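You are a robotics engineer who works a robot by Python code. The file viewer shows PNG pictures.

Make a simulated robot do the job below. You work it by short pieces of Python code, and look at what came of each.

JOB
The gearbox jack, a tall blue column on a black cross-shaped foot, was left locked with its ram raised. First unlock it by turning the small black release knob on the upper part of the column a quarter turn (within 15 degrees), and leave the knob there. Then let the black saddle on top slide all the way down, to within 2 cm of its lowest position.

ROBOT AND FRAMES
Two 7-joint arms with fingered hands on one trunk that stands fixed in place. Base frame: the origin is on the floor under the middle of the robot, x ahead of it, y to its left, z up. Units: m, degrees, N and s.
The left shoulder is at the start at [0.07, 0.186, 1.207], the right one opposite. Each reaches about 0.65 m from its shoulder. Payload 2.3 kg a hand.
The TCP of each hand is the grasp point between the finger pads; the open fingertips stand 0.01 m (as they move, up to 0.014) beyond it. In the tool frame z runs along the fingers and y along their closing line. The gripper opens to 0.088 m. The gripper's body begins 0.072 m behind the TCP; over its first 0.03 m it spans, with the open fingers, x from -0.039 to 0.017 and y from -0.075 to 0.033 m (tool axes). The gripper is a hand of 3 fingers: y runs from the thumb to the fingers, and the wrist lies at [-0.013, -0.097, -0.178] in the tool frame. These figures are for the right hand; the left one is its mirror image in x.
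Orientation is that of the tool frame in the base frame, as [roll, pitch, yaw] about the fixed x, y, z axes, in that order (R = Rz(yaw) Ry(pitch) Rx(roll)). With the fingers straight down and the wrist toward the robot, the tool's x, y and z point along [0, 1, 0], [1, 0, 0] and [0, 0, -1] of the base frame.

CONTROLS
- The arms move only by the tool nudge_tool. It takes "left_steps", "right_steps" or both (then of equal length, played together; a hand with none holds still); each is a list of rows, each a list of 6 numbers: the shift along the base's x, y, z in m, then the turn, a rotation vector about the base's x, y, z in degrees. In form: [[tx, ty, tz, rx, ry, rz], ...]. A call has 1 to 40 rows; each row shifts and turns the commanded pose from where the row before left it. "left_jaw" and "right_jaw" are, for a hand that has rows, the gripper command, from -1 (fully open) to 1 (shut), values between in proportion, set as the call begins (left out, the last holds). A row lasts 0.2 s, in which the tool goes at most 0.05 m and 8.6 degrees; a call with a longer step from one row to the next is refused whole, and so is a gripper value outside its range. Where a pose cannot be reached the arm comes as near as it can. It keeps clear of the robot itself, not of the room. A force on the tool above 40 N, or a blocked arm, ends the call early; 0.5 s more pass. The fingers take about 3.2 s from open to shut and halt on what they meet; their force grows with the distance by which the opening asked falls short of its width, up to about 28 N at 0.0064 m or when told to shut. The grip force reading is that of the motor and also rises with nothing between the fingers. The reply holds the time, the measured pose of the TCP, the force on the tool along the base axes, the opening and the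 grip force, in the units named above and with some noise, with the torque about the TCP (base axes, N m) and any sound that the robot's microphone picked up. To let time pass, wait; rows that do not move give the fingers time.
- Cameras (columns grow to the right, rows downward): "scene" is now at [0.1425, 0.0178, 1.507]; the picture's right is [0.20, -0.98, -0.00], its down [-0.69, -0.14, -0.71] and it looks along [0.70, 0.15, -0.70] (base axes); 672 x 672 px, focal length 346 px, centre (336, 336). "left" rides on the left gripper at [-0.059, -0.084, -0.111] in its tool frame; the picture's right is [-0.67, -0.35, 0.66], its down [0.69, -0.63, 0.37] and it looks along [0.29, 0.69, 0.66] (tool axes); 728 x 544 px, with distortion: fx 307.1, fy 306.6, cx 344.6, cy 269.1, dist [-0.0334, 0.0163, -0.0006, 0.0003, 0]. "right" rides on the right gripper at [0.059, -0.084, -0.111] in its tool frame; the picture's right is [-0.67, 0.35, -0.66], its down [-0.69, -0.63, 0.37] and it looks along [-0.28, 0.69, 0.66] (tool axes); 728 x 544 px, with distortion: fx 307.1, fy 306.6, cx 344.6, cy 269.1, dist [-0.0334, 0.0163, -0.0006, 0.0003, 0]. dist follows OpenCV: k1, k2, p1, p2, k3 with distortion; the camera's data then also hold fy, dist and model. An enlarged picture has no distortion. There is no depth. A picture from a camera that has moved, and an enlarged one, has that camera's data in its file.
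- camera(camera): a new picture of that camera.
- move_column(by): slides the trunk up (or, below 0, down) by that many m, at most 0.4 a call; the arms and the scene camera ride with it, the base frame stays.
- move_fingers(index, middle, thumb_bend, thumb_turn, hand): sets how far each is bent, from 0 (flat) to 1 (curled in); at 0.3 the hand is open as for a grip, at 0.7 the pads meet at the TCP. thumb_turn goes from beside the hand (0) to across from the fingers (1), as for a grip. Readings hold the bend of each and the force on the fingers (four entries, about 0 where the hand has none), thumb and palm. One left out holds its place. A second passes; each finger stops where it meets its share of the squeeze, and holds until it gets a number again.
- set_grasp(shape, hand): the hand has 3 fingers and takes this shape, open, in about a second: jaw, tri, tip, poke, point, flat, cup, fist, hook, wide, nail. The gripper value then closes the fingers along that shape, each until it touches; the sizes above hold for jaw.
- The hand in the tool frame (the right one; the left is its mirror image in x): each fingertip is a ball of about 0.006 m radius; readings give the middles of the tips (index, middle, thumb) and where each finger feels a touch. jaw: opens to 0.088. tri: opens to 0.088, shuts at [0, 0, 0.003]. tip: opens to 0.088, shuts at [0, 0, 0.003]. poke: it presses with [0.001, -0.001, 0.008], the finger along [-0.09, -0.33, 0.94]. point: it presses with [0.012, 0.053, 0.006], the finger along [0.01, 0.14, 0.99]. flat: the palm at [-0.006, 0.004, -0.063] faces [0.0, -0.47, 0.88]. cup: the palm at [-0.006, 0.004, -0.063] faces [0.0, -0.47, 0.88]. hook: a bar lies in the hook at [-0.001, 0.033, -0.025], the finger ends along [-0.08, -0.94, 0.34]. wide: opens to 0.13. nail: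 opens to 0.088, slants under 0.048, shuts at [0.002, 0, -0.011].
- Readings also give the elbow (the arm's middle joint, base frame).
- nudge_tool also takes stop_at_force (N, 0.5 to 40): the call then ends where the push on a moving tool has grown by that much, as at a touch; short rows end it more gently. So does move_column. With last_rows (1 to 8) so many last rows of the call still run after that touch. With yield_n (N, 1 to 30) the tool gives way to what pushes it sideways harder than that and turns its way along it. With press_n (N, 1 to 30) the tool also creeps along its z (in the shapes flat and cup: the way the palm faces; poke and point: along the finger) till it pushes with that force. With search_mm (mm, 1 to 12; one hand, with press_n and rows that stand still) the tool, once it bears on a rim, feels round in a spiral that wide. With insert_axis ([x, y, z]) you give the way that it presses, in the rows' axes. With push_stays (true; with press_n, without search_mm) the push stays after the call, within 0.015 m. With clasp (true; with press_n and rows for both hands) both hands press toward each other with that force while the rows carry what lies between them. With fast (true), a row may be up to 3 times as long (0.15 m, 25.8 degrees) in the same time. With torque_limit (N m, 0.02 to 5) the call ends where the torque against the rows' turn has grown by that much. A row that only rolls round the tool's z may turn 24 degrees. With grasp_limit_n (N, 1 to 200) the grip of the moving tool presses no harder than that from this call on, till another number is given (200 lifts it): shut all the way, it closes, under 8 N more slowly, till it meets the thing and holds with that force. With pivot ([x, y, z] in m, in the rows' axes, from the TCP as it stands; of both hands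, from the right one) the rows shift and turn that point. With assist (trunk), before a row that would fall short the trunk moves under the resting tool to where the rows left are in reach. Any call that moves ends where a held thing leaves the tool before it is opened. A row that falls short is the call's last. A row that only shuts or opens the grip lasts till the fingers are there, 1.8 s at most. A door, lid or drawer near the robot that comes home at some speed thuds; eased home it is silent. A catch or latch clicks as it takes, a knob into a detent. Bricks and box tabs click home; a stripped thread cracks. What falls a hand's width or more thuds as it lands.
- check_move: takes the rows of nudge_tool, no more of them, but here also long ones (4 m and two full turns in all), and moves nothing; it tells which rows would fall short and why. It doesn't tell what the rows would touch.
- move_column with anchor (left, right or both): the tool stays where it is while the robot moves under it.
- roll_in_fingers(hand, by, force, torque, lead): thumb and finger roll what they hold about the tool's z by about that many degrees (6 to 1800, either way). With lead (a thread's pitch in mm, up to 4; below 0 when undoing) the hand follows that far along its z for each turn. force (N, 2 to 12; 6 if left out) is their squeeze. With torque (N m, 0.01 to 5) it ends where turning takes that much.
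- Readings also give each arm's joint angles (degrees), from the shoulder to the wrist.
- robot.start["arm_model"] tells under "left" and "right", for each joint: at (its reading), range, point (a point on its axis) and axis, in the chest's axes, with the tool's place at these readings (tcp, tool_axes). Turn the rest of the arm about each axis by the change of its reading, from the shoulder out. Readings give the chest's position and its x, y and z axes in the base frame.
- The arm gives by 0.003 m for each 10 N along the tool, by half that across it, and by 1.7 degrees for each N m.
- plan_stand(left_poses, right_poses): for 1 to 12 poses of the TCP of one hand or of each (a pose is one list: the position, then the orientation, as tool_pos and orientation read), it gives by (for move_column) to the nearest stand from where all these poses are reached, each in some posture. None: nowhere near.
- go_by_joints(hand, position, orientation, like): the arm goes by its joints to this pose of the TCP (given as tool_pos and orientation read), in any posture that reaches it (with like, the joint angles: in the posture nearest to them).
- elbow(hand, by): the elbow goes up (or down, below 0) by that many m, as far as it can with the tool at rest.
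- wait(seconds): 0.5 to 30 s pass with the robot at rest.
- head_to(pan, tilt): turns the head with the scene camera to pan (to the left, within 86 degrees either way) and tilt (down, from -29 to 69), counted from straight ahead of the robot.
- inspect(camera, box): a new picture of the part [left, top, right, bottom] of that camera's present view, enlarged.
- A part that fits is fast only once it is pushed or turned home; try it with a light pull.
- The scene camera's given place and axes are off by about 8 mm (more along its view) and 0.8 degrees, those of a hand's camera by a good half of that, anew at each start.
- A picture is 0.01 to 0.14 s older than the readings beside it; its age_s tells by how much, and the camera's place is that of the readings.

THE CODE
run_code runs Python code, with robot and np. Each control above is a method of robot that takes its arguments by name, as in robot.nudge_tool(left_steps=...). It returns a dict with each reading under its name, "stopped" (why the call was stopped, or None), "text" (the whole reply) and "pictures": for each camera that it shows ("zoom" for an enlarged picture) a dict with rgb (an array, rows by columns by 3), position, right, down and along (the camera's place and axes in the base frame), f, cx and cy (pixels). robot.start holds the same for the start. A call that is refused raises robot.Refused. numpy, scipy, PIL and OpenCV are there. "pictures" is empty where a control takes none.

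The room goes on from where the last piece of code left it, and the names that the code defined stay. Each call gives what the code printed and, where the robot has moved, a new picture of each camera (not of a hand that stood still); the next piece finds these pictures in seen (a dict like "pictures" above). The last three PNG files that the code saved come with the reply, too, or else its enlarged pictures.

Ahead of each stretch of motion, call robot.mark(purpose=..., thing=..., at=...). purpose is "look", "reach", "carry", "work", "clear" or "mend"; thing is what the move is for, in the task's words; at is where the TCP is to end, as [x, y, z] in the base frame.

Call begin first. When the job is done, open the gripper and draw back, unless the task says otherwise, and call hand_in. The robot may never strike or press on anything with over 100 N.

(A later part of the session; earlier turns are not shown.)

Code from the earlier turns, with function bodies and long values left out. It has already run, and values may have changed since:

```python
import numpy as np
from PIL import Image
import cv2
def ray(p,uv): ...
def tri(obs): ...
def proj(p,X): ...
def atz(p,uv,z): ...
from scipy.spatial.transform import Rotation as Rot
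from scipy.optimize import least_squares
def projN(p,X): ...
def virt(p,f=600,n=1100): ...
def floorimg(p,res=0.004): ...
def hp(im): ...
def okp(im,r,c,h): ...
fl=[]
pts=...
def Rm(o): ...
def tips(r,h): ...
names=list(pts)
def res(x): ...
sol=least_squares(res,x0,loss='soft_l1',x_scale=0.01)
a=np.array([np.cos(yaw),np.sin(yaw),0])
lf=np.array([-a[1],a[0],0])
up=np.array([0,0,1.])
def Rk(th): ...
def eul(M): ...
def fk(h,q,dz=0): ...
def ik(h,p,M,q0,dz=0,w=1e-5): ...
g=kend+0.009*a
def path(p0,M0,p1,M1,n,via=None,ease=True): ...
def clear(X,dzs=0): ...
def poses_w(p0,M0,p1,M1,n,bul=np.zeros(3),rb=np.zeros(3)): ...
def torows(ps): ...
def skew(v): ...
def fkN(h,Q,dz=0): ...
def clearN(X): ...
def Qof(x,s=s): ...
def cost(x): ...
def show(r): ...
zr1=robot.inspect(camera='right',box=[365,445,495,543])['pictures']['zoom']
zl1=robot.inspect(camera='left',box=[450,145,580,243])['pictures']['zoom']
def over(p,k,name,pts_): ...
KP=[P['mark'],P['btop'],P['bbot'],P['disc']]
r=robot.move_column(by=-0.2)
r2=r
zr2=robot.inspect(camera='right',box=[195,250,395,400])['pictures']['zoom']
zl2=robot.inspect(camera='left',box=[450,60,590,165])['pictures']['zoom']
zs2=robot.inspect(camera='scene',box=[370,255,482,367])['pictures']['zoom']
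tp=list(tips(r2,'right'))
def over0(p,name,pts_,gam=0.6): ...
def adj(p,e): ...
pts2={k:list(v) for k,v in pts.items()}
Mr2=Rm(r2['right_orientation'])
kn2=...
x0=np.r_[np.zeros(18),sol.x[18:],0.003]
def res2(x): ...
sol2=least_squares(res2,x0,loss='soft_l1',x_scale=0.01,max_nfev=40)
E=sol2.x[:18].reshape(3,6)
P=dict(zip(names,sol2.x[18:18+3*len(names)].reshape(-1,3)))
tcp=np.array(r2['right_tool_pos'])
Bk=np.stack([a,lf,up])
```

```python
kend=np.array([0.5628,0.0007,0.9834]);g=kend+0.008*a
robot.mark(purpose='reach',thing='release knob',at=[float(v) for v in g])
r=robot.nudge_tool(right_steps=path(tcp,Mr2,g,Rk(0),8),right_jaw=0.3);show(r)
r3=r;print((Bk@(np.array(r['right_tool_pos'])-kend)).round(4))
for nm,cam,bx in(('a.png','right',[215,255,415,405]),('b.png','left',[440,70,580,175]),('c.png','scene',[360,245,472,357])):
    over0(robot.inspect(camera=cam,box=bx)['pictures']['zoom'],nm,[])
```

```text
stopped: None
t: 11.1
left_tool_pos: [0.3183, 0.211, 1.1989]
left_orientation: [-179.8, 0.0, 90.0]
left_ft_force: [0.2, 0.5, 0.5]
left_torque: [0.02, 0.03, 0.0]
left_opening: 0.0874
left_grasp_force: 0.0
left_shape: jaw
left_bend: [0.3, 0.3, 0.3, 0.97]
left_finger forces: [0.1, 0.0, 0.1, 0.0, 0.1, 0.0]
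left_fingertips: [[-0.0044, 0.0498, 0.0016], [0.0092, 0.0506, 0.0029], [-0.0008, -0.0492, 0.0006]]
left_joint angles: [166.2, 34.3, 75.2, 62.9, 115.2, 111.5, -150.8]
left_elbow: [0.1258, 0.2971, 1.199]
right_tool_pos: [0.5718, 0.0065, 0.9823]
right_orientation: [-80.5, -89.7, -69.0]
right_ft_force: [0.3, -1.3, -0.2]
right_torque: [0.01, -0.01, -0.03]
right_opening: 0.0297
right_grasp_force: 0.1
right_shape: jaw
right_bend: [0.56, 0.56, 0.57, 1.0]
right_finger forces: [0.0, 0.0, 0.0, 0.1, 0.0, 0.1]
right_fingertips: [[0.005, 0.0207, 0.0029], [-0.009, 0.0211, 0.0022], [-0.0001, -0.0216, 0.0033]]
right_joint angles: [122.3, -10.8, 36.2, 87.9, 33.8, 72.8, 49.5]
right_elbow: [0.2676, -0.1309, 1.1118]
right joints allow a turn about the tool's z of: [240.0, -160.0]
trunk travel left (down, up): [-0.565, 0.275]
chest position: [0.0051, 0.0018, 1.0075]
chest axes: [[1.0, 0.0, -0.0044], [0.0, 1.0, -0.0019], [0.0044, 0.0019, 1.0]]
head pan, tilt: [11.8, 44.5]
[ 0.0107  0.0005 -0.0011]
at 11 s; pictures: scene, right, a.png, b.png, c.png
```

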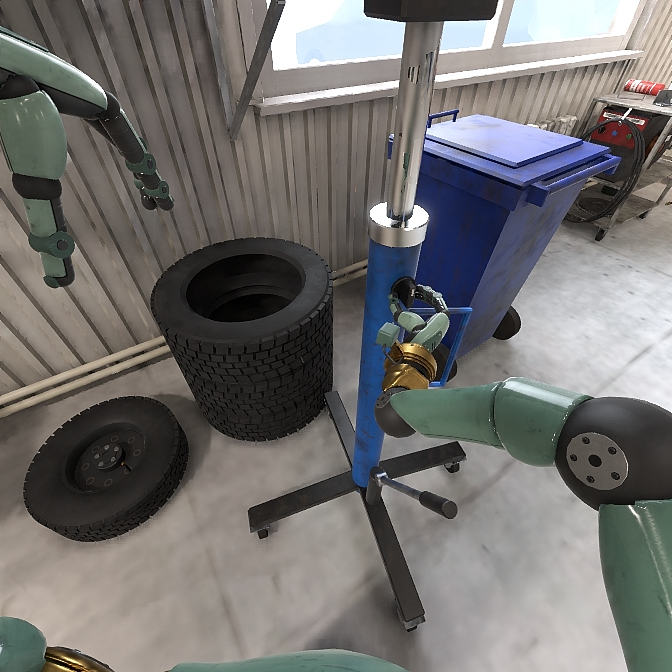

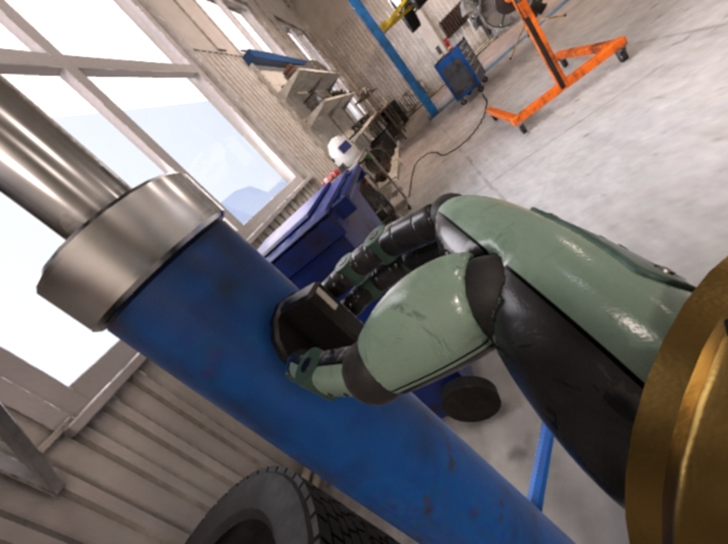

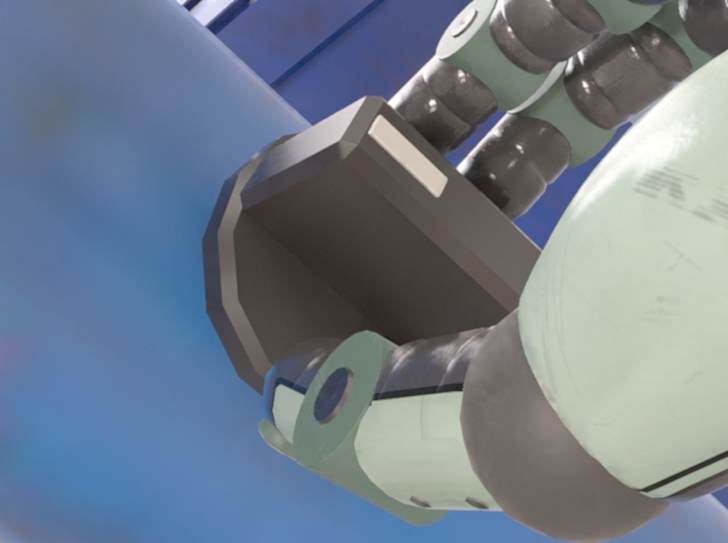

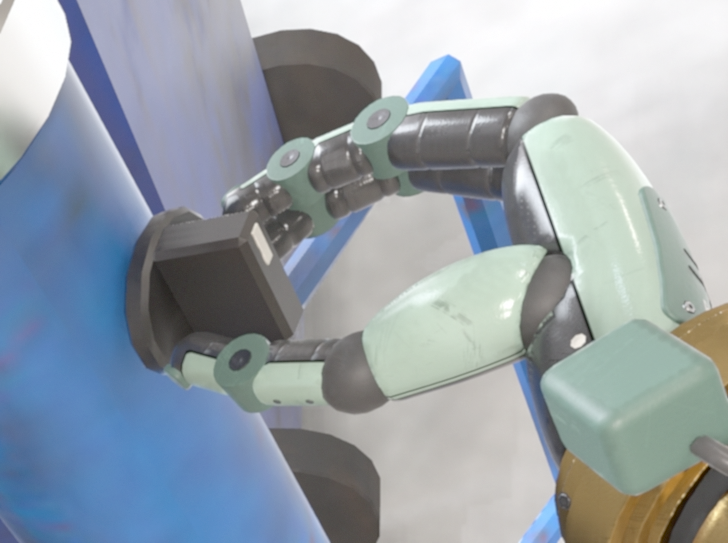

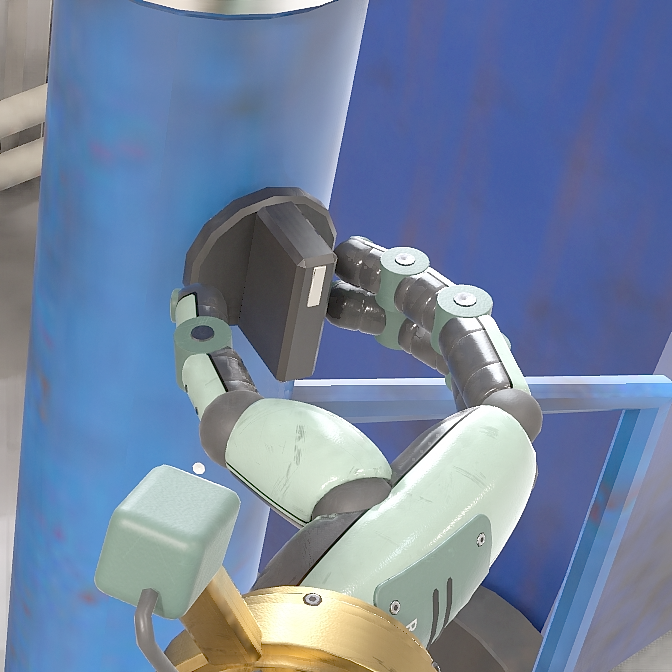

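```python
def brief(r):
    print('stopped:',r['stopped'])
    print('\n'.join(l for l in r['text'].split('\n') if not l.startswith(('left','chest axes','head','trunk'))))
    M=Rm(r['right_orientation']);print('rel',(Bk@(np.array(r['right_tool_pos'])-kend)).round(4),'rot',(Bk@Rot.from_matrix(M@Rk(0).T).as_rotvec(degrees=True)).round(1),'F',(Bk@r['right_ft_force']).round(1),'T',(Bk@r['right_torque']).round(3))
robot.mark(purpose='reach',thing='release knob',at=[float(v) for v in g])
r=robot.nudge_tool(right_steps=[[0]*6],right_jaw=1);brief(r)
for nm,cam,bx in(('a.png','right',[215,255,415,405]),('c.png','scene',[360,245,472,357])):
    over0(robot.inspect(camera=cam,box=bx)['pictures']['zoom'],nm,[])
```

```text
stopped: None
t: 13.2
right_tool_pos: [0.5722, 0.0068, 0.9822]
right_orientation: [-97.7, -89.7, -51.8]
right_ft_force: [-0.3, 2.1, -0.5]
right_mean force: [0.52, -0.05, 0.04]
right_torque: [0.04, 0.0, -0.03]
right_opening: 0.0067
right_grasp_force: 27.8
right_shape: jaw
right_bend: [0.65, 0.65, 0.71, 1.0]
right_finger forces: [17.0, 8.1, 0.0, 0.0, 26.5, 0.0]
right_fingertips: [[0.0048, 0.0125, 0.0026], [-0.0077, 0.0133, 0.003], [0.0002, -0.0054, 0.0014]]
right_touch: [[0.0049, 0.0084, 0.0034], [-0.0085, 0.0087, 0.0027], [-0.0007, -0.0019, 0.0018]]
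right_joint angles: [122.4, -10.7, 36.2, 88.1, 33.8, 72.8, 49.6]
right_elbow: [0.2676, -0.1309, 1.1118]
right joints allow a turn about the tool's z of: [240.0, -160.0]
chest position: [0.0046, 0.0025, 1.0072]
rel [ 0.0112  0.0005 -0.0012] rot [0.3 0.  0.3] F [ 0.8  2.  -0.5] T [ 0.035 -0.02  -0.03 ]
at 13 s; pictures: scene, right, a.png, c.png
```

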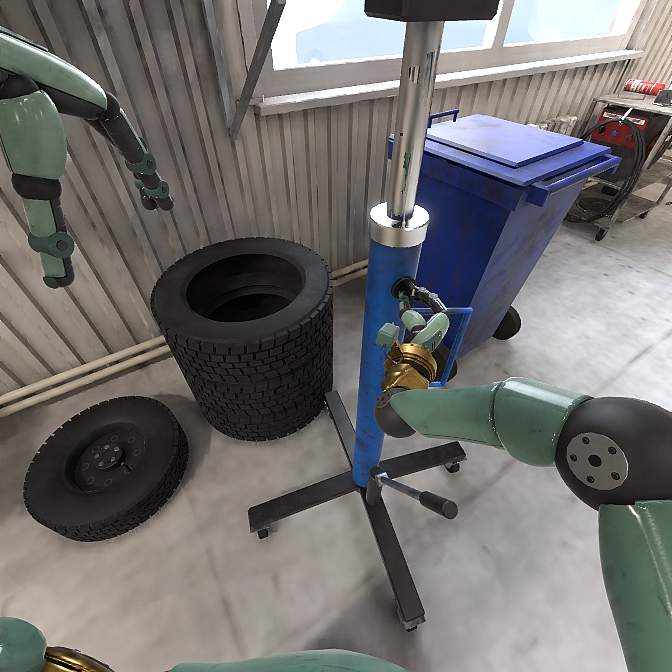

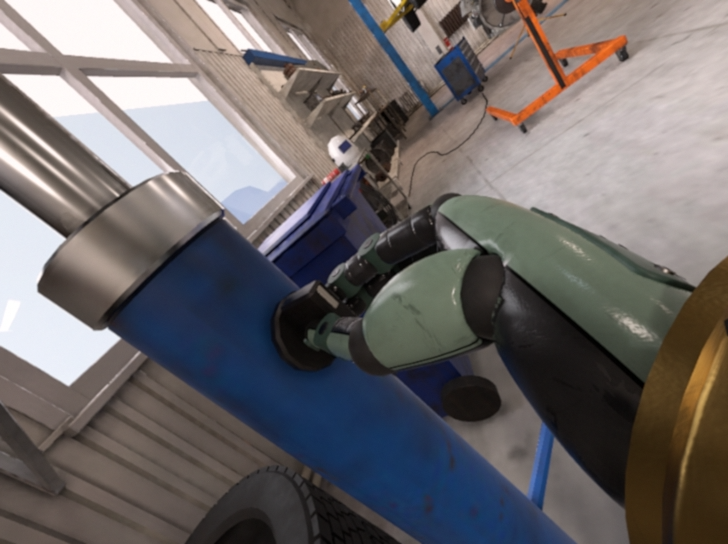

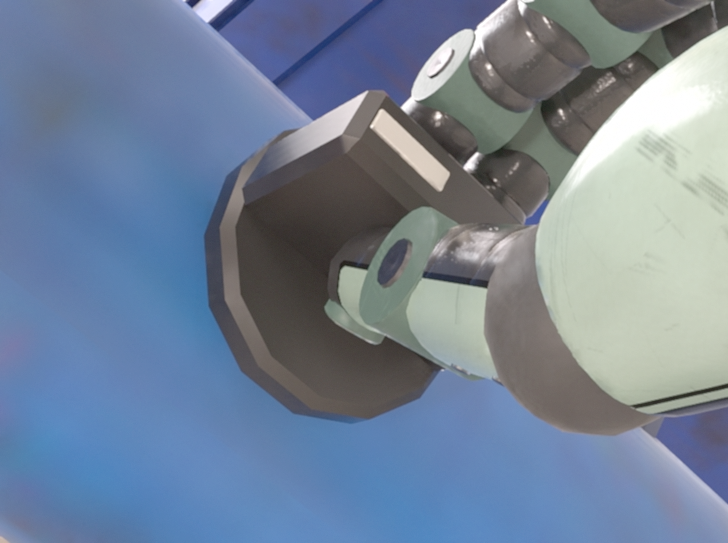

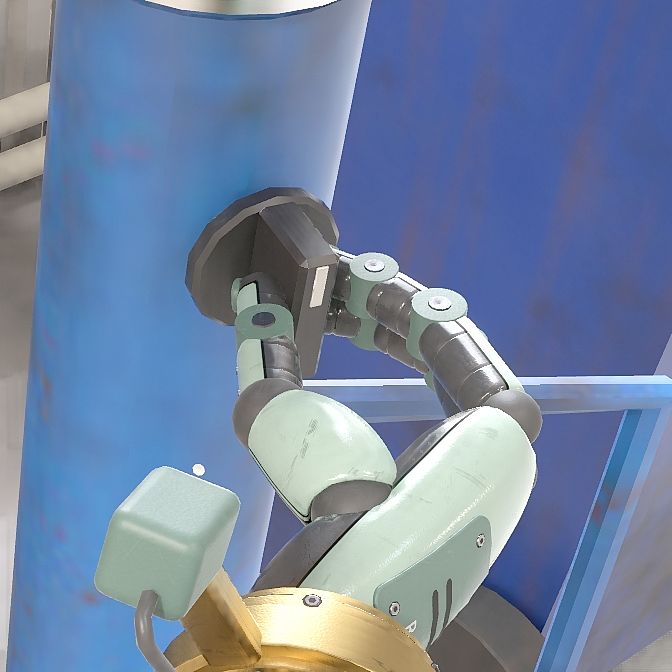

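```python
pivT=np.array([0.0008,0.0028,0.0])
robot.mark(purpose='work',thing='release knob',at=[float(v) for v in r['right_tool_pos']])
M=Rm(r['right_orientation'])
r=robot.nudge_tool(right_steps=[[0,0,0,*map(float,-a*d)] for d in (2,3,3,4,4,4)],pivot=[float(v) for v in M@pivT],torque_limit=0.25);brief(r)
for nm,cam,bx in(('a.png','right',[215,255,415,405]),('c.png','scene',[360,245,472,357])):
    over0(robot.inspect(camera=cam,box=bx)['pictures']['zoom'],nm,[])
```

```text
stopped: None
t: 14.8
right_tool_pos: [0.572, 0.005, 0.9796]
right_orientation: [90.2, -70.7, 120.4]
right_ft_force: [2.5, 1.7, 0.9]
right_torque: [0.12, 0.08, -0.02]
right_opening: 0.0055
right_grasp_force: 28.1
right_shape: jaw
right_bend: [0.64, 0.69, 0.71, 1.0]
right_finger forces: [22.2, 4.4, 0.0, 0.1, 26.5, 0.1]
right_fingertips: [[0.0047, 0.0116, 0.0031], [-0.0086, 0.0093, 0.0017], [0.004, -0.0063, 0.0022]]
right_touch: [[0.005, 0.0092, 0.0029], [-0.0081, 0.0048, 0.002], [0.0028, -0.0018, 0.0021]]
right_joint angles: [117.1, -11.5, 32.1, 86.8, 22.1, 82.7, 40.2]
right_elbow: [0.2759, -0.1284, 1.0909]
right joints allow a turn about the tool's z of: [260.0, -140.0]
chest position: [0.0067, 0.0037, 1.0067]
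rel [ 0.0101 -0.0009 -0.0038] rot [-19.3  -0.    0.4] F [3.  0.2 0.9] T [ 0.144  0.009 -0.02 ]
at 15 s; pictures: scene, right, a.png, c.png
```

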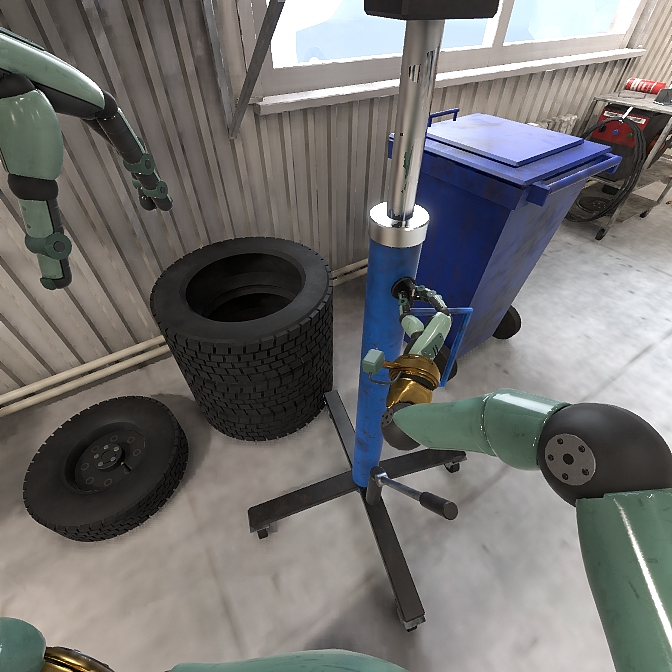

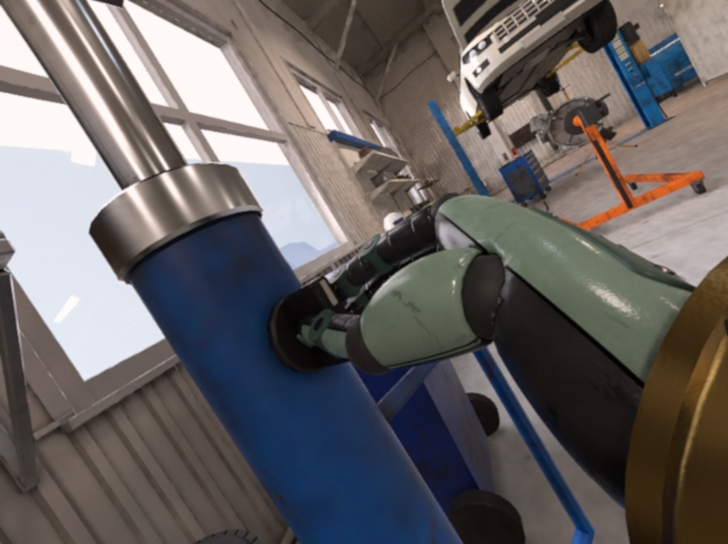

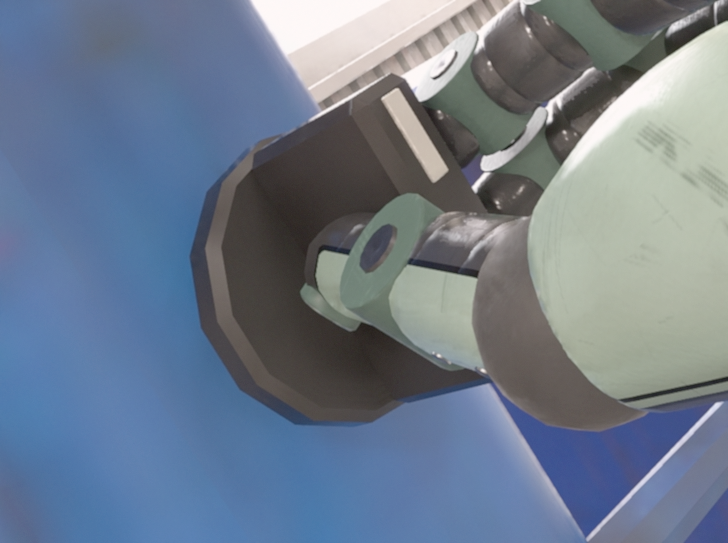

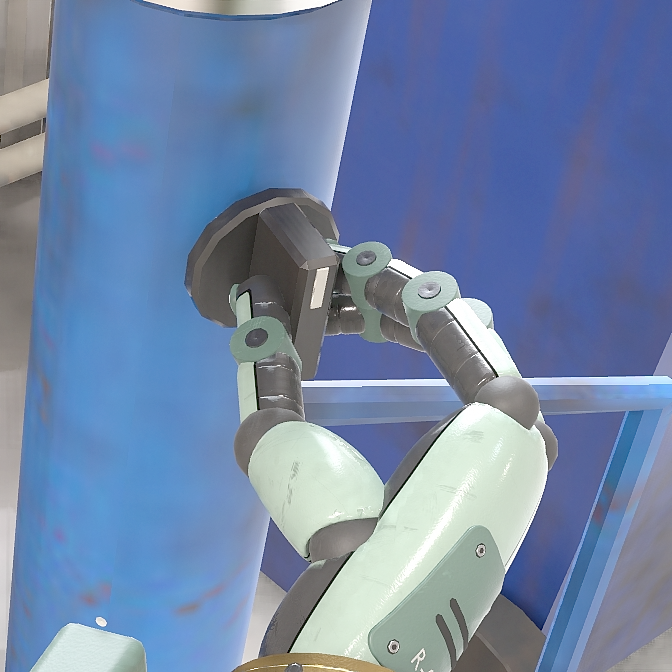

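```python
robot.mark(purpose='work',thing='release knob',at=[float(v) for v in r['right_tool_pos']])
M=Rm(r['right_orientation'])
r=robot.nudge_tool(right_steps=[[0,0,0,*map(float,a*d)] for d in (4,6,6,6,6,5,4,4,4)],pivot=[float(v) for v in M@pivT],torque_limit=0.45);brief(r)
for nm,cam,bx in(('a.png','right',[215,255,415,405]),('c.png','scene',[360,245,472,357])):
    over0(robot.inspect(camera=cam,box=bx)['pictures']['zoom'],nm,[])
```

```text
stopped: None
t: 16.9
right_tool_pos: [0.5726, 0.0048, 0.9846]
right_orientation: [-89.0, -65.2, -61.1]
right_ft_force: [3.3, 0.2, 4.2]
right_torque: [-0.1, -0.02, -0.03]
right_opening: 0.0061
right_grasp_force: 28.4
right_shape: jaw
right_bend: [0.68, 0.62, 0.7, 1.0]
right_finger forces: [15.3, 13.3, 0.0, 0.1, 27.2, 0.1]
right_fingertips: [[0.0034, 0.009, 0.003], [-0.0086, 0.0153, 0.0043], [-0.0064, -0.0043, 0.0024]]
right_touch: [[0.002, 0.0065, 0.0034], [-0.0095, 0.0121, 0.0042], [-0.0048, -0.0021, 0.0018]]
right_joint angles: [119.8, 1.2, 53.1, 88.6, 39.6, 67.4, 47.7]
right_elbow: [0.2761, -0.1722, 1.1088]
right joints allow a turn about the tool's z of: [210.0, -190.0]
chest position: [0.0049, 0.0013, 1.0068]
rel [ 0.0105 -0.0014  0.0012] rot [24.8 -0.5 -0.3] F [ 3.  -1.5  4.2] T [-0.096  0.033 -0.03 ]
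at 17 s; pictures: scene, right, a.png, c.png
```

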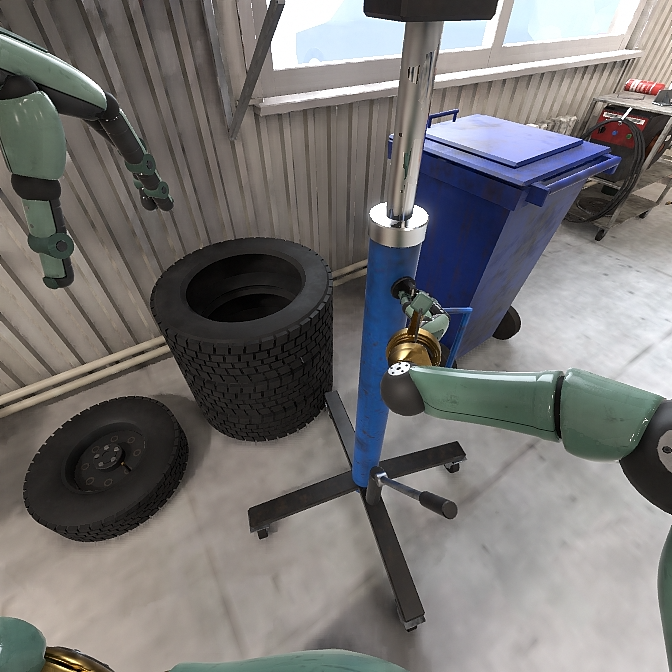

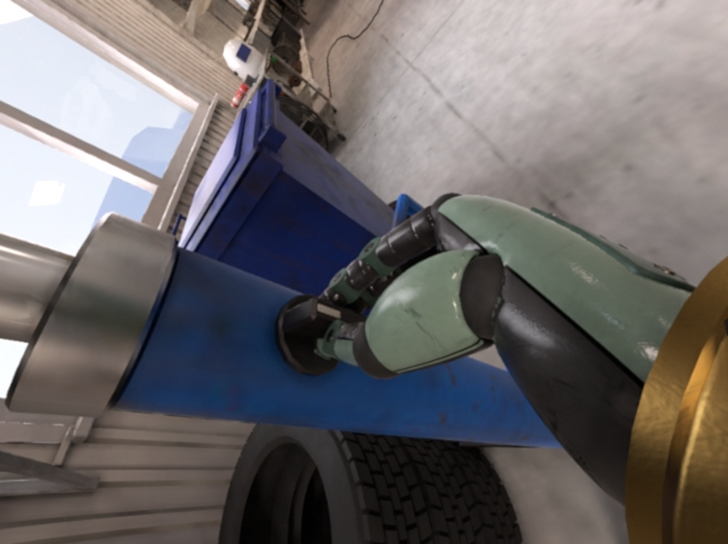

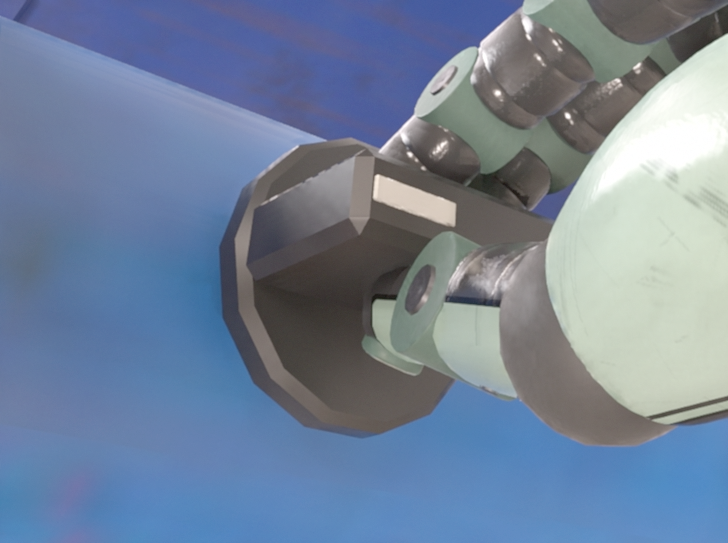

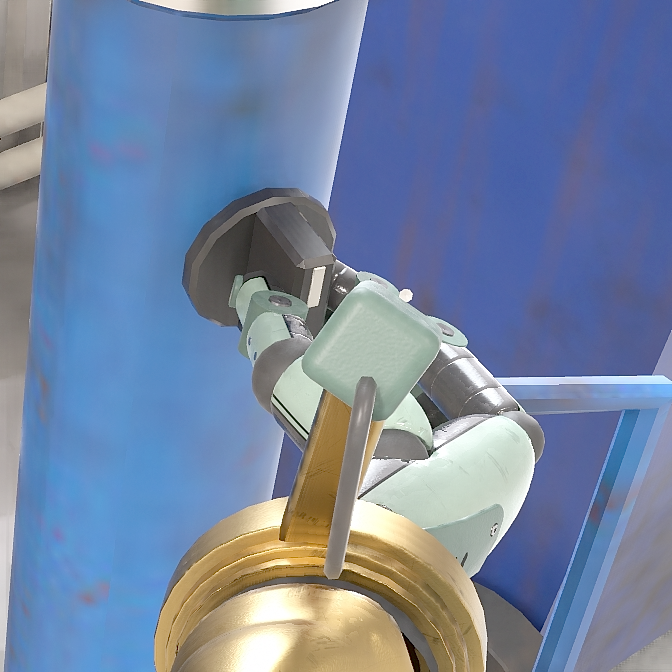

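```python
rz=robot.inspect(camera='right',box=[215,255,415,405]);print(rz.keys())
zc=rz['pictures']['zoom'];pc=np.array(r['right_tool_pos']);Mc=Rm(r['right_orientation'])
def moved(p,pos,ori):
    D=Rm(ori)@Mc.T;q=dict(p);q['position']=np.array(pos)+D@(p['position']-pc)
    for k in('right','down','along'):q[k]=D@p[k]
    return q
views=[(moved(zc,[0.5718,0.0065,0.9823],[-80.5,-89.7,-69.0]),(407.5,156)),(moved(zc,[0.5722,0.0068,0.9822],[-97.7,-89.7,-51.8]),(409.5,150)),(moved(zc,[0.572,0.005,0.9796],[90.2,-70.7,120.4]),(414,135)),(zc,(415,200)),(zr2,(193.5,324)),(zr1,(403,256))]
for e in(E[1],0*E[1]):
    for vs in(views[:4],views):
        X,er=tri([(adj(p,e),uv) for p,uv in vs]);print((Bk@(X-kend)).round(4),er)
def res3(x):
    e=x[:6];X=kend+Bk.T@x[6:9];rr=[e[:3]/0.003,e[3:]/0.008,[(x[7]+0.003)/0.0005]]
    for p,uv in views: rr.append((projN(adj(p,e),X)[0]-uv)/p['f']*np.linalg.norm(X-p['position'])/0.0005)
    for k,p,uv,i in kn2:
        if k==1:
            Y=tp[i]+x[9]*Mr2[:,2];rr.append((projN(adj(p,e),Y)[0]-uv)/p['f']*0.16/0.0015)
    rr.append([x[9]/0.003])
    return np.concatenate(rr)
s3=least_squares(res3,np.r_[E[1],0,0,0.011,0.003],x_scale=0.01);print(s3.x.round(4),s3.cost)
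# blade extent on its end face
for p,uvs in((zr2,[(193.5,324),(166,297),(318,432),(152,313),(176,281)]),(zr1,[(403,256),(377,234),(516,348),(381,205),(373,263),(518,320),(513,378)])):
    for uv in uvs:
        o,d=ray(adj(p,s3.x[:6]),uv);t=((kend-o)@a+s3.x[6])/(d@a);print(uv,(Bk@(o+t*d-kend)).round(4))
```

```text
dict_keys(['stopped', 'text', '3.57 times; it has an f, cx and cy of its own', 'pictures'])
[ 0.0041 -0.004   0.0126] [0.0007, 0.0008, 0.0006, 0.0017]
[ 0.0001 -0.001   0.0132] [0.0016, 0.0018, 0.0012, 0.0022, 0.0025, 0.0021]
[ 0.006  -0.0041  0.0136] [0.0007, 0.0008, 0.0008, 0.0019]
[-0.      0.0014  0.0154] [0.0012, 0.0016, 0.0016, 0.0036, 0.0022, 0.002]
[ 0.0046  0.003   0.0023  0.0195  0.0055  0.011  -0.0008 -0.003   0.0112
 -0.0003] 16.176356692898064
(193.5, 324) [-0.0008 -0.0023  0.0103]
(166, 297) [-0.0008 -0.003   0.017 ]
(318, 432) [-0.0008 -0.0014 -0.0198]
(152, 313) [-0.0008  0.0008  0.0172]
(176, 281) [-0.0008 -0.0064  0.0173]
(403, 256) [-0.0008 -0.0028  0.0113]
(377, 234) [-0.0008 -0.0029  0.0179]
(516, 348) [-0.0008 -0.0029 -0.018 ]
(381, 205) [-0.0008 -0.0068  0.0177]
(373, 263) [-0.0008  0.0009  0.018 ]
(518, 320) [-0.0008 -0.0066 -0.0181]
(513, 378) [-0.0008  0.0011 -0.0177]
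at 17 s; pictures: 067_zoom.png
```

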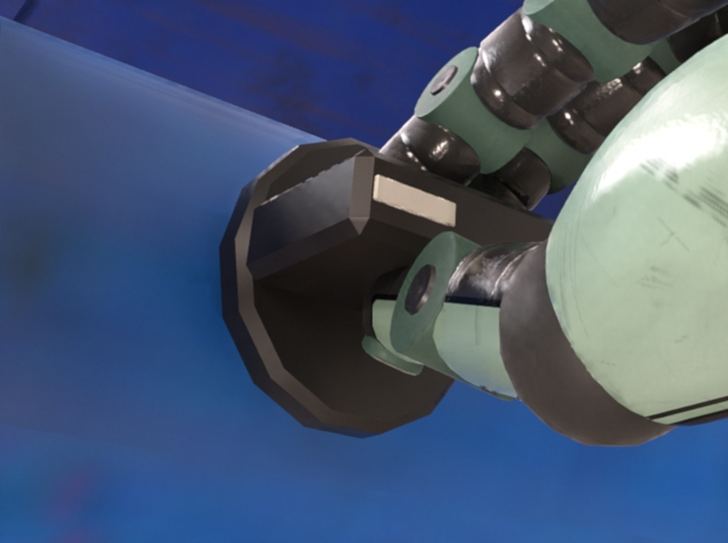

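```python
kc=kend-0.003*lf+0.0004*up+0.0100*a
def looks():
    out={}
    for nm,cam,bx in(('a.png','right',[215,255,415,405]),('b.png','left',[440,70,580,175]),('c.png','scene',[360,245,472,357])):
        out[cam]=robot.inspect(camera=cam,box=bx)['pictures']['zoom'];over0(out[cam],nm,[])
    return out
fork=np.array([-0.0045,-0.0003,0])
M=Rm(r['right_orientation']);pv=M@fork;sh=kc-(np.array(r['right_tool_pos'])+pv);print(Bk@sh)
rows=[[*map(float,sh*f),0,0,0] for f in(0.1,0.3,0.3,0.3)]+[[0,0,0,*map(float,a*d)] for d in (3,4,4,4,3,3,3,3,3,3)]
robot.mark(purpose='work',thing='release knob',at=[float(v) for v in kc])
r=robot.nudge_tool(right_steps=rows,right_jaw=0.5,pivot=[float(v) for v in pv],torque_limit=0.3);brief(r)
lk=looks()
```

```text
[-0.00057604 -0.00377332  0.00315918]
stopped: None
t: 21.5
right_tool_pos: [0.5729, -0.0018, 0.9851]
right_orientation: [-89.8, -32.1, -60.0]
right_ft_force: [2.1, -0.9, 0.6]
right_torque: [-0.19, -0.09, -0.02]
right_opening: 0.0215
right_grasp_force: 0.1
right_shape: jaw
right_bend: [0.6, 0.58, 0.6, 1.0]
right_finger forces: [0.0, 7.4, 0.0, 0.0, 5.0, 0.0]
right_fingertips: [[0.005, 0.0166, 0.0037], [-0.008, 0.0183, 0.0049], [-0.0016, -0.0184, 0.0029]]
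right_touch: [-, [-0.0122, 0.0163, 0.0052], [0.0019, -0.0157, 0.0024]]
right_joint angles: [118.1, 12.6, 64.6, 87.5, 55.9, 53.4, 49.0]
right_elbow: [0.2769, -0.2151, 1.1055]
right joints allow a turn about the tool's z of: [180.0, -220.0]
chest position: [0.0036, 0.0, 1.0074]
rel [ 0.0075 -0.0072  0.0017] rot [57.9 -0.2  0. ] F [ 1.4 -1.8  0.6] T [-0.209  0.018 -0.02 ]
at 22 s; pictures: scene, right, a.png, b.png, c.png
```

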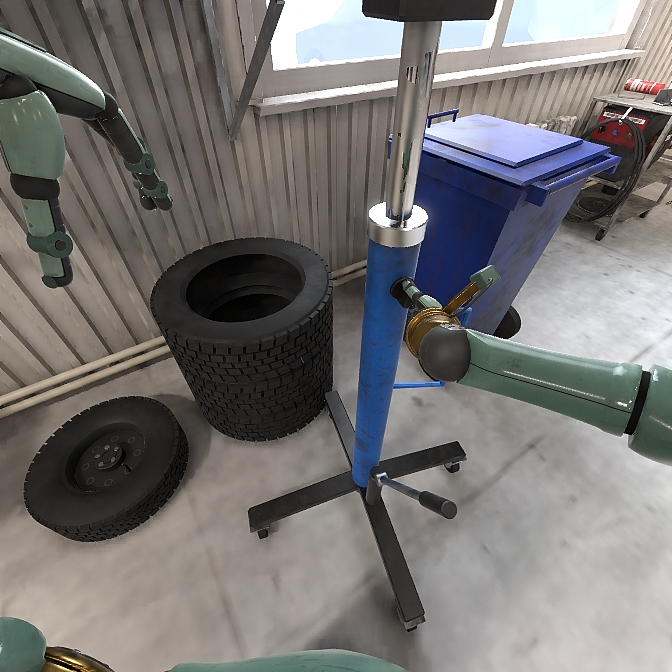

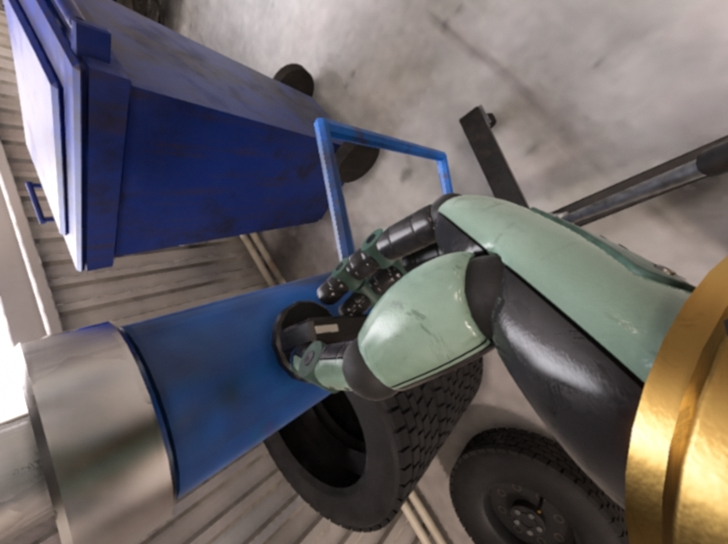

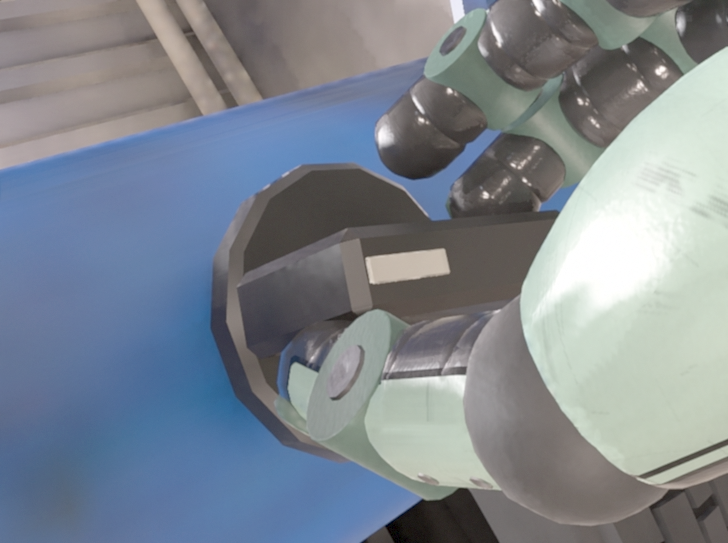

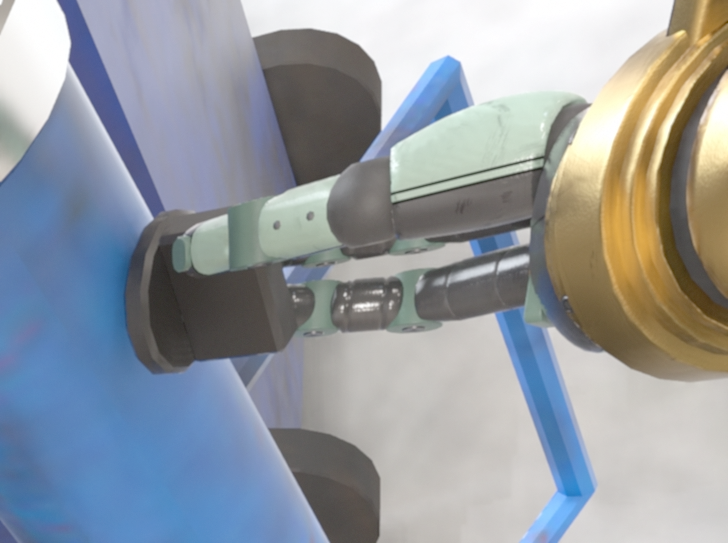

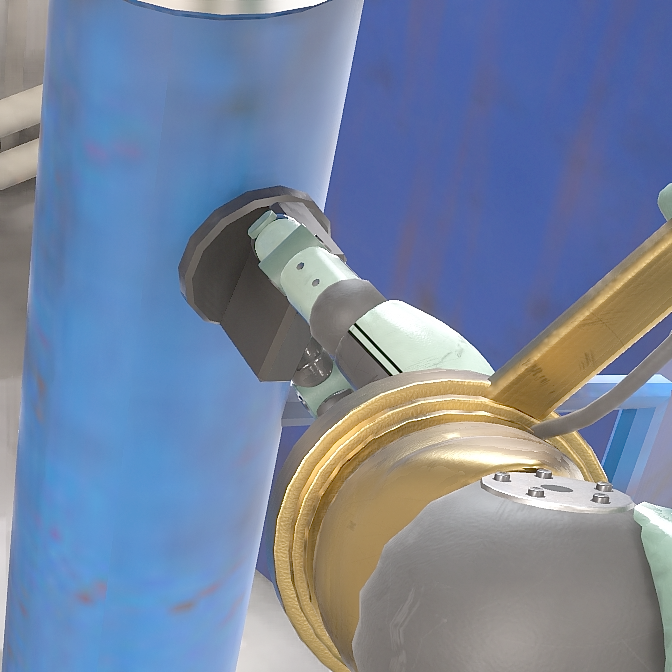

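```python
def ang(p,e,top,bot):
    Xs=[]
    for uv in(top,bot):
        o,d=ray(adj(p,e),uv);t=((kend-o)@a)/(d@a);Xs.append(Bk@(o+t*d-kend))
    d=Xs[0]-Xs[1];return np.degrees(np.arctan2(-d[1],d[2])),np.round(Xs,4)
k1=ang(lk['right'],s3.x[:6],(360,240),(555,220));k2=ang(lk['right'],s3.x[:6],(368,271),(447,262));print(k1,k2)
rem=90-(k1[0]+k2[0])/2;print(rem)
assert 65<rem<82
w=np.array([3]+[5]*13+[4,3.]);w=w/w.sum()
M=Rm(r['right_orientation']);pv=M@fork;sh=kc-(np.array(r['right_tool_pos'])+pv);print(Bk@sh)
rows=[[*map(float,sh*(0.25 if i<4 else 0)),*map(float,a*rem*f)] for i,f in enumerate(w)]
c=robot.check_move(right_steps=rows);print(c['text'])
if 'every row is in reach' in c['text']:
    robot.mark(purpose='work',thing='release knob',at=[float(v) for v in kc])
    r=robot.nudge_tool(right_steps=rows,pivot=[float(v) for v in pv],torque_limit=0.25);brief(r)
    lk=looks()
```

```text
(np.float64(12.663673850784345), array([[ 0.    , -0.0105,  0.012 ],
       [-0.    , -0.0026, -0.0229]])) (np.float64(13.304682182683695), array([[ 0.    , -0.0067,  0.0126],
       [ 0.    , -0.0037, -0.    ]]))
77.01582198326598
[0.00251556 0.00026974 0.00083716]
every row is in reach
right fingertips at the last pose, as now bent (base frame): [[0.575, 0.011, 0.969], [0.569, 0.021, 0.979], [0.584, -0.008, 0.997]]
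stopped: None
t: 25.4
right_tool_pos: [0.5744, -0.0022, 0.976]
right_orientation: [-90.4, 44.8, -60.3]
right_ft_force: [-3.2, -2.9, -7.9]
right_torque: [-0.32, -0.08, 0.06]
right_opening: 0.0226
right_grasp_force: 0.1
right_shape: jaw
right_bend: [0.6, 0.6, 0.59, 1.0]
right_finger forces: [0.1, 11.8, 0.1, 0.1, 4.9, 0.1]
right_fingertips: [[0.005, 0.0166, 0.0037], [-0.0088, 0.0166, 0.0035], [-0.0003, -0.0196, 0.0015]]
right_touch: [-, [-0.0117, 0.0151, 0.0058], [0.0025, -0.0153, 0.0023]]
right_joint angles: [94.9, 28.1, 94.6, 73.0, 112.4, 35.5, 28.8]
right_elbow: [0.282, -0.2752, 1.0251]
right joints allow a turn about the tool's z of: [100.0, -300.0]
chest position: [0.005, -0.0003, 1.0083]
heard: click
rel [ 0.0086 -0.0083 -0.0074] rot [ 1.348e+02 -1.000e-01 -4.000e-01] F [-4.2 -0.9 -7.9] T [-0.317  0.092  0.06 ]
at 26 s; pictures: scene, right, a.png, b.png, c.png
```

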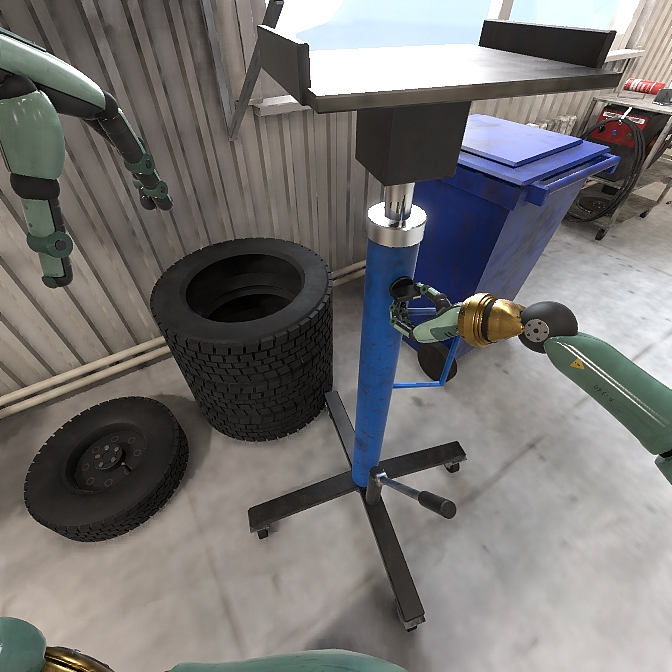

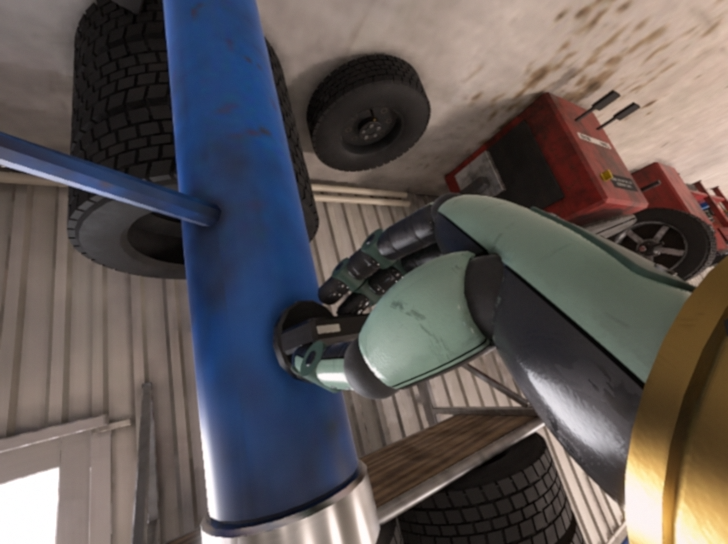

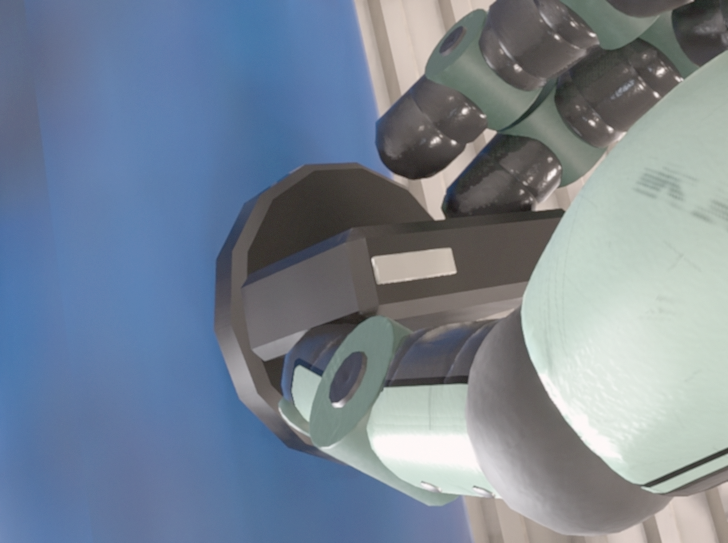

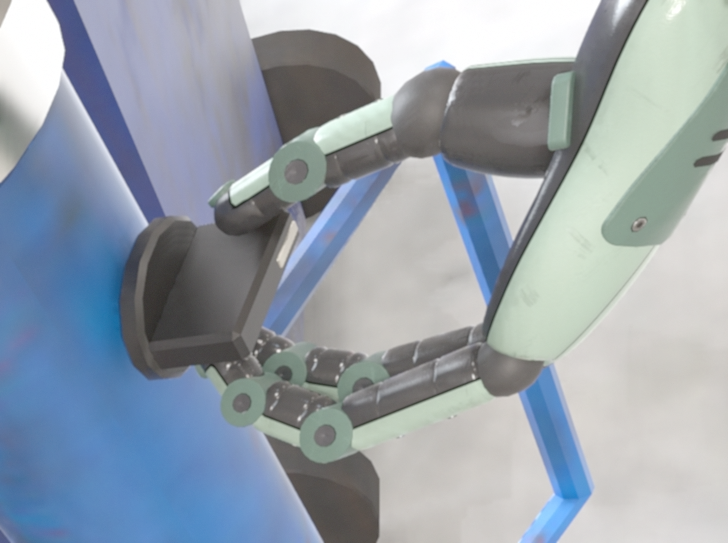

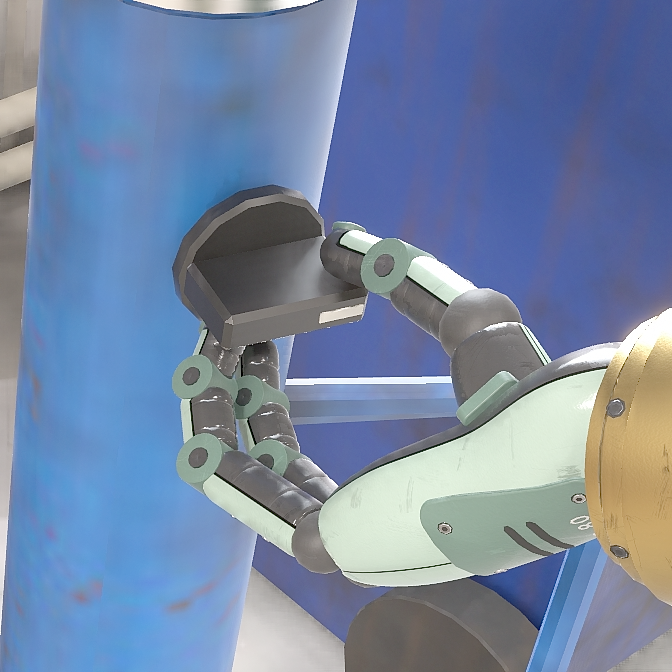

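```python
print(ang(lk['right'],s3.x[:6],(367,239),(560,218)),ang(lk['scene'],E[0],(234,342),(361,316)),ang(lk['left'],E[2],(241,336),(294,215)))
zz=robot.inspect(camera='scene',box=[280,0,630,350]);print(zz['text'])
zs4=zz['pictures']['zoom'];over0(zs4,'a.png',[P['sadL']-0.16*up,P['sadR']-0.16*up,P['blockL']-0.16*up,P['blockR']-0.16*up,P['collar']],1)
zl4=robot.inspect(camera='left',box=[280,0,500,165])['pictures']['zoom'];over0(zl4,'b.png',[],1)
```

```text
(np.float64(89.2517235240083), array([[ 0.    , -0.0208, -0.0096],
       [-0.    ,  0.0143, -0.0101]])) (np.float64(-89.2915077868488), array([[ 0.    ,  0.0166, -0.0033],
       [ 0.    , -0.0187, -0.0038]])) (np.float64(-87.73580167233358), array([[-0.    ,  0.0206,  0.0039],
       [-0.    , -0.0172,  0.0024]]))
1.92 times; it has an f, cx and cy of its own
a.png [ 52.7 212.9]
a.png [624.7 166.7]
a.png [185.6 369.9]
a.png [317.4 351.6]
a.png [212.9 407.3]
at 26 s; pictures: a.png, b.png
```

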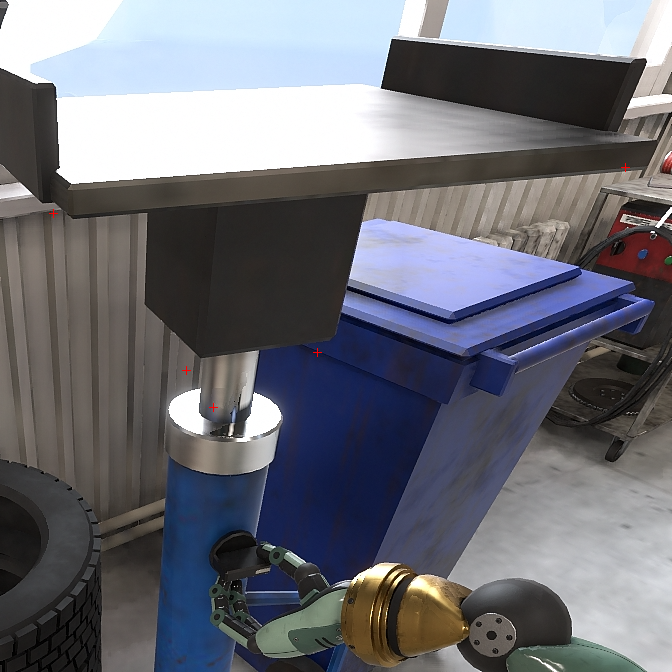

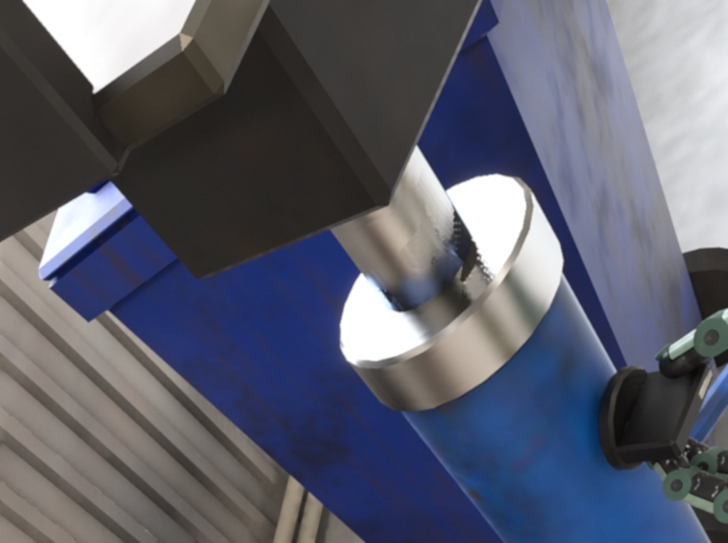

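```python
def zat(p,e,uv,X):
    o,d=ray(adj(p,e),uv);t=((X-o)[:2]@d[:2])/(d[:2]@d[:2]);return (o+t*d-X).round(4)
for nme,uv in(('sadL',(71,186)),('sadR',(657,141)),('blockL',(201,358)),('blockR',(333,340))): print(nme,zat(zs4,E[0],uv,P[nme]))
pc=np.array(r['right_tool_pos']);end=pc-0.11*a-0.03*lf
rows=[[0.]*6,[0.]*6]+[[*map(float,-a*d-lf*l),0,0,0] for d,l in((0.004,0),(0.008,0),(0.013,0),(0.018,0.003),(0.02,0.007),(0.02,0.008),(0.017,0.008),(0.01,0.004))]
c=robot.check_move(right_steps=rows);print(c['text'])
if 'every row is in reach' in c['text']:
    robot.mark(purpose='clear',thing='release knob',at=[float(v) for v in end])
    r=robot.nudge_tool(right_steps=rows,right_jaw=-1);brief(r)
    zs5=robot.inspect(camera='scene',box=[280,0,630,350])['pictures']['zoom'];over0(zs5,'a.png',[],1)
    zk5=robot.inspect(camera='scene',box=[360,245,472,357])['pictures']['zoom'];over0(zk5,'c.png',[])
```

```text
sadL [ 1.00e-04 -6.00e-04 -1.48e-01]
sadR [-1.00e-04 -2.00e-04 -1.47e-01]
blockL [ 1.00e-04 -8.00e-04 -1.51e-01]
blockR [ 0.000e+00  1.000e-04 -1.508e-01]
every row is in reach
right fingertips at the last pose, as now bent (base frame): [[0.494, -0.069, 0.964], [0.489, -0.061, 0.974], [0.504, -0.088, 0.993]]
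stopped: None
t: 31.5
right_tool_pos: [0.494, -0.0794, 0.9791]
right_orientation: [-90.3, 45.4, -60.1]
right_ft_force: [0.9, 0.2, -0.6]
right_torque: [0.01, -0.03, 0.01]
right_opening: 0.0808
right_grasp_force: 0.1
right_shape: jaw
right_bend: [0.31, 0.3, 0.34, 0.97]
right_finger forces: [0.0, 0.2, 0.1, 0.0, 0.1, 0.0]
right_fingertips: [[0.0056, 0.0489, 0.0015], [-0.0092, 0.0501, 0.0028], [0.0007, -0.0508, 0.0015]]
right_joint angles: [97.7, 56.4, 92.7, 105.4, 110.8, 33.8, 36.1]
right_elbow: [0.213, -0.3634, 1.0296]
right joints allow a turn about the tool's z of: [80.0, -320.0]
chest position: [0.0044, 0.0004, 1.0065]
rel [-0.0998 -0.0346 -0.0043] rot [135.4   0.   -0.3] F [ 0.9 -0.3 -0.6] T [-0.006 -0.031  0.01 ]
at 32 s; pictures: scene, right, a.png, c.png
```

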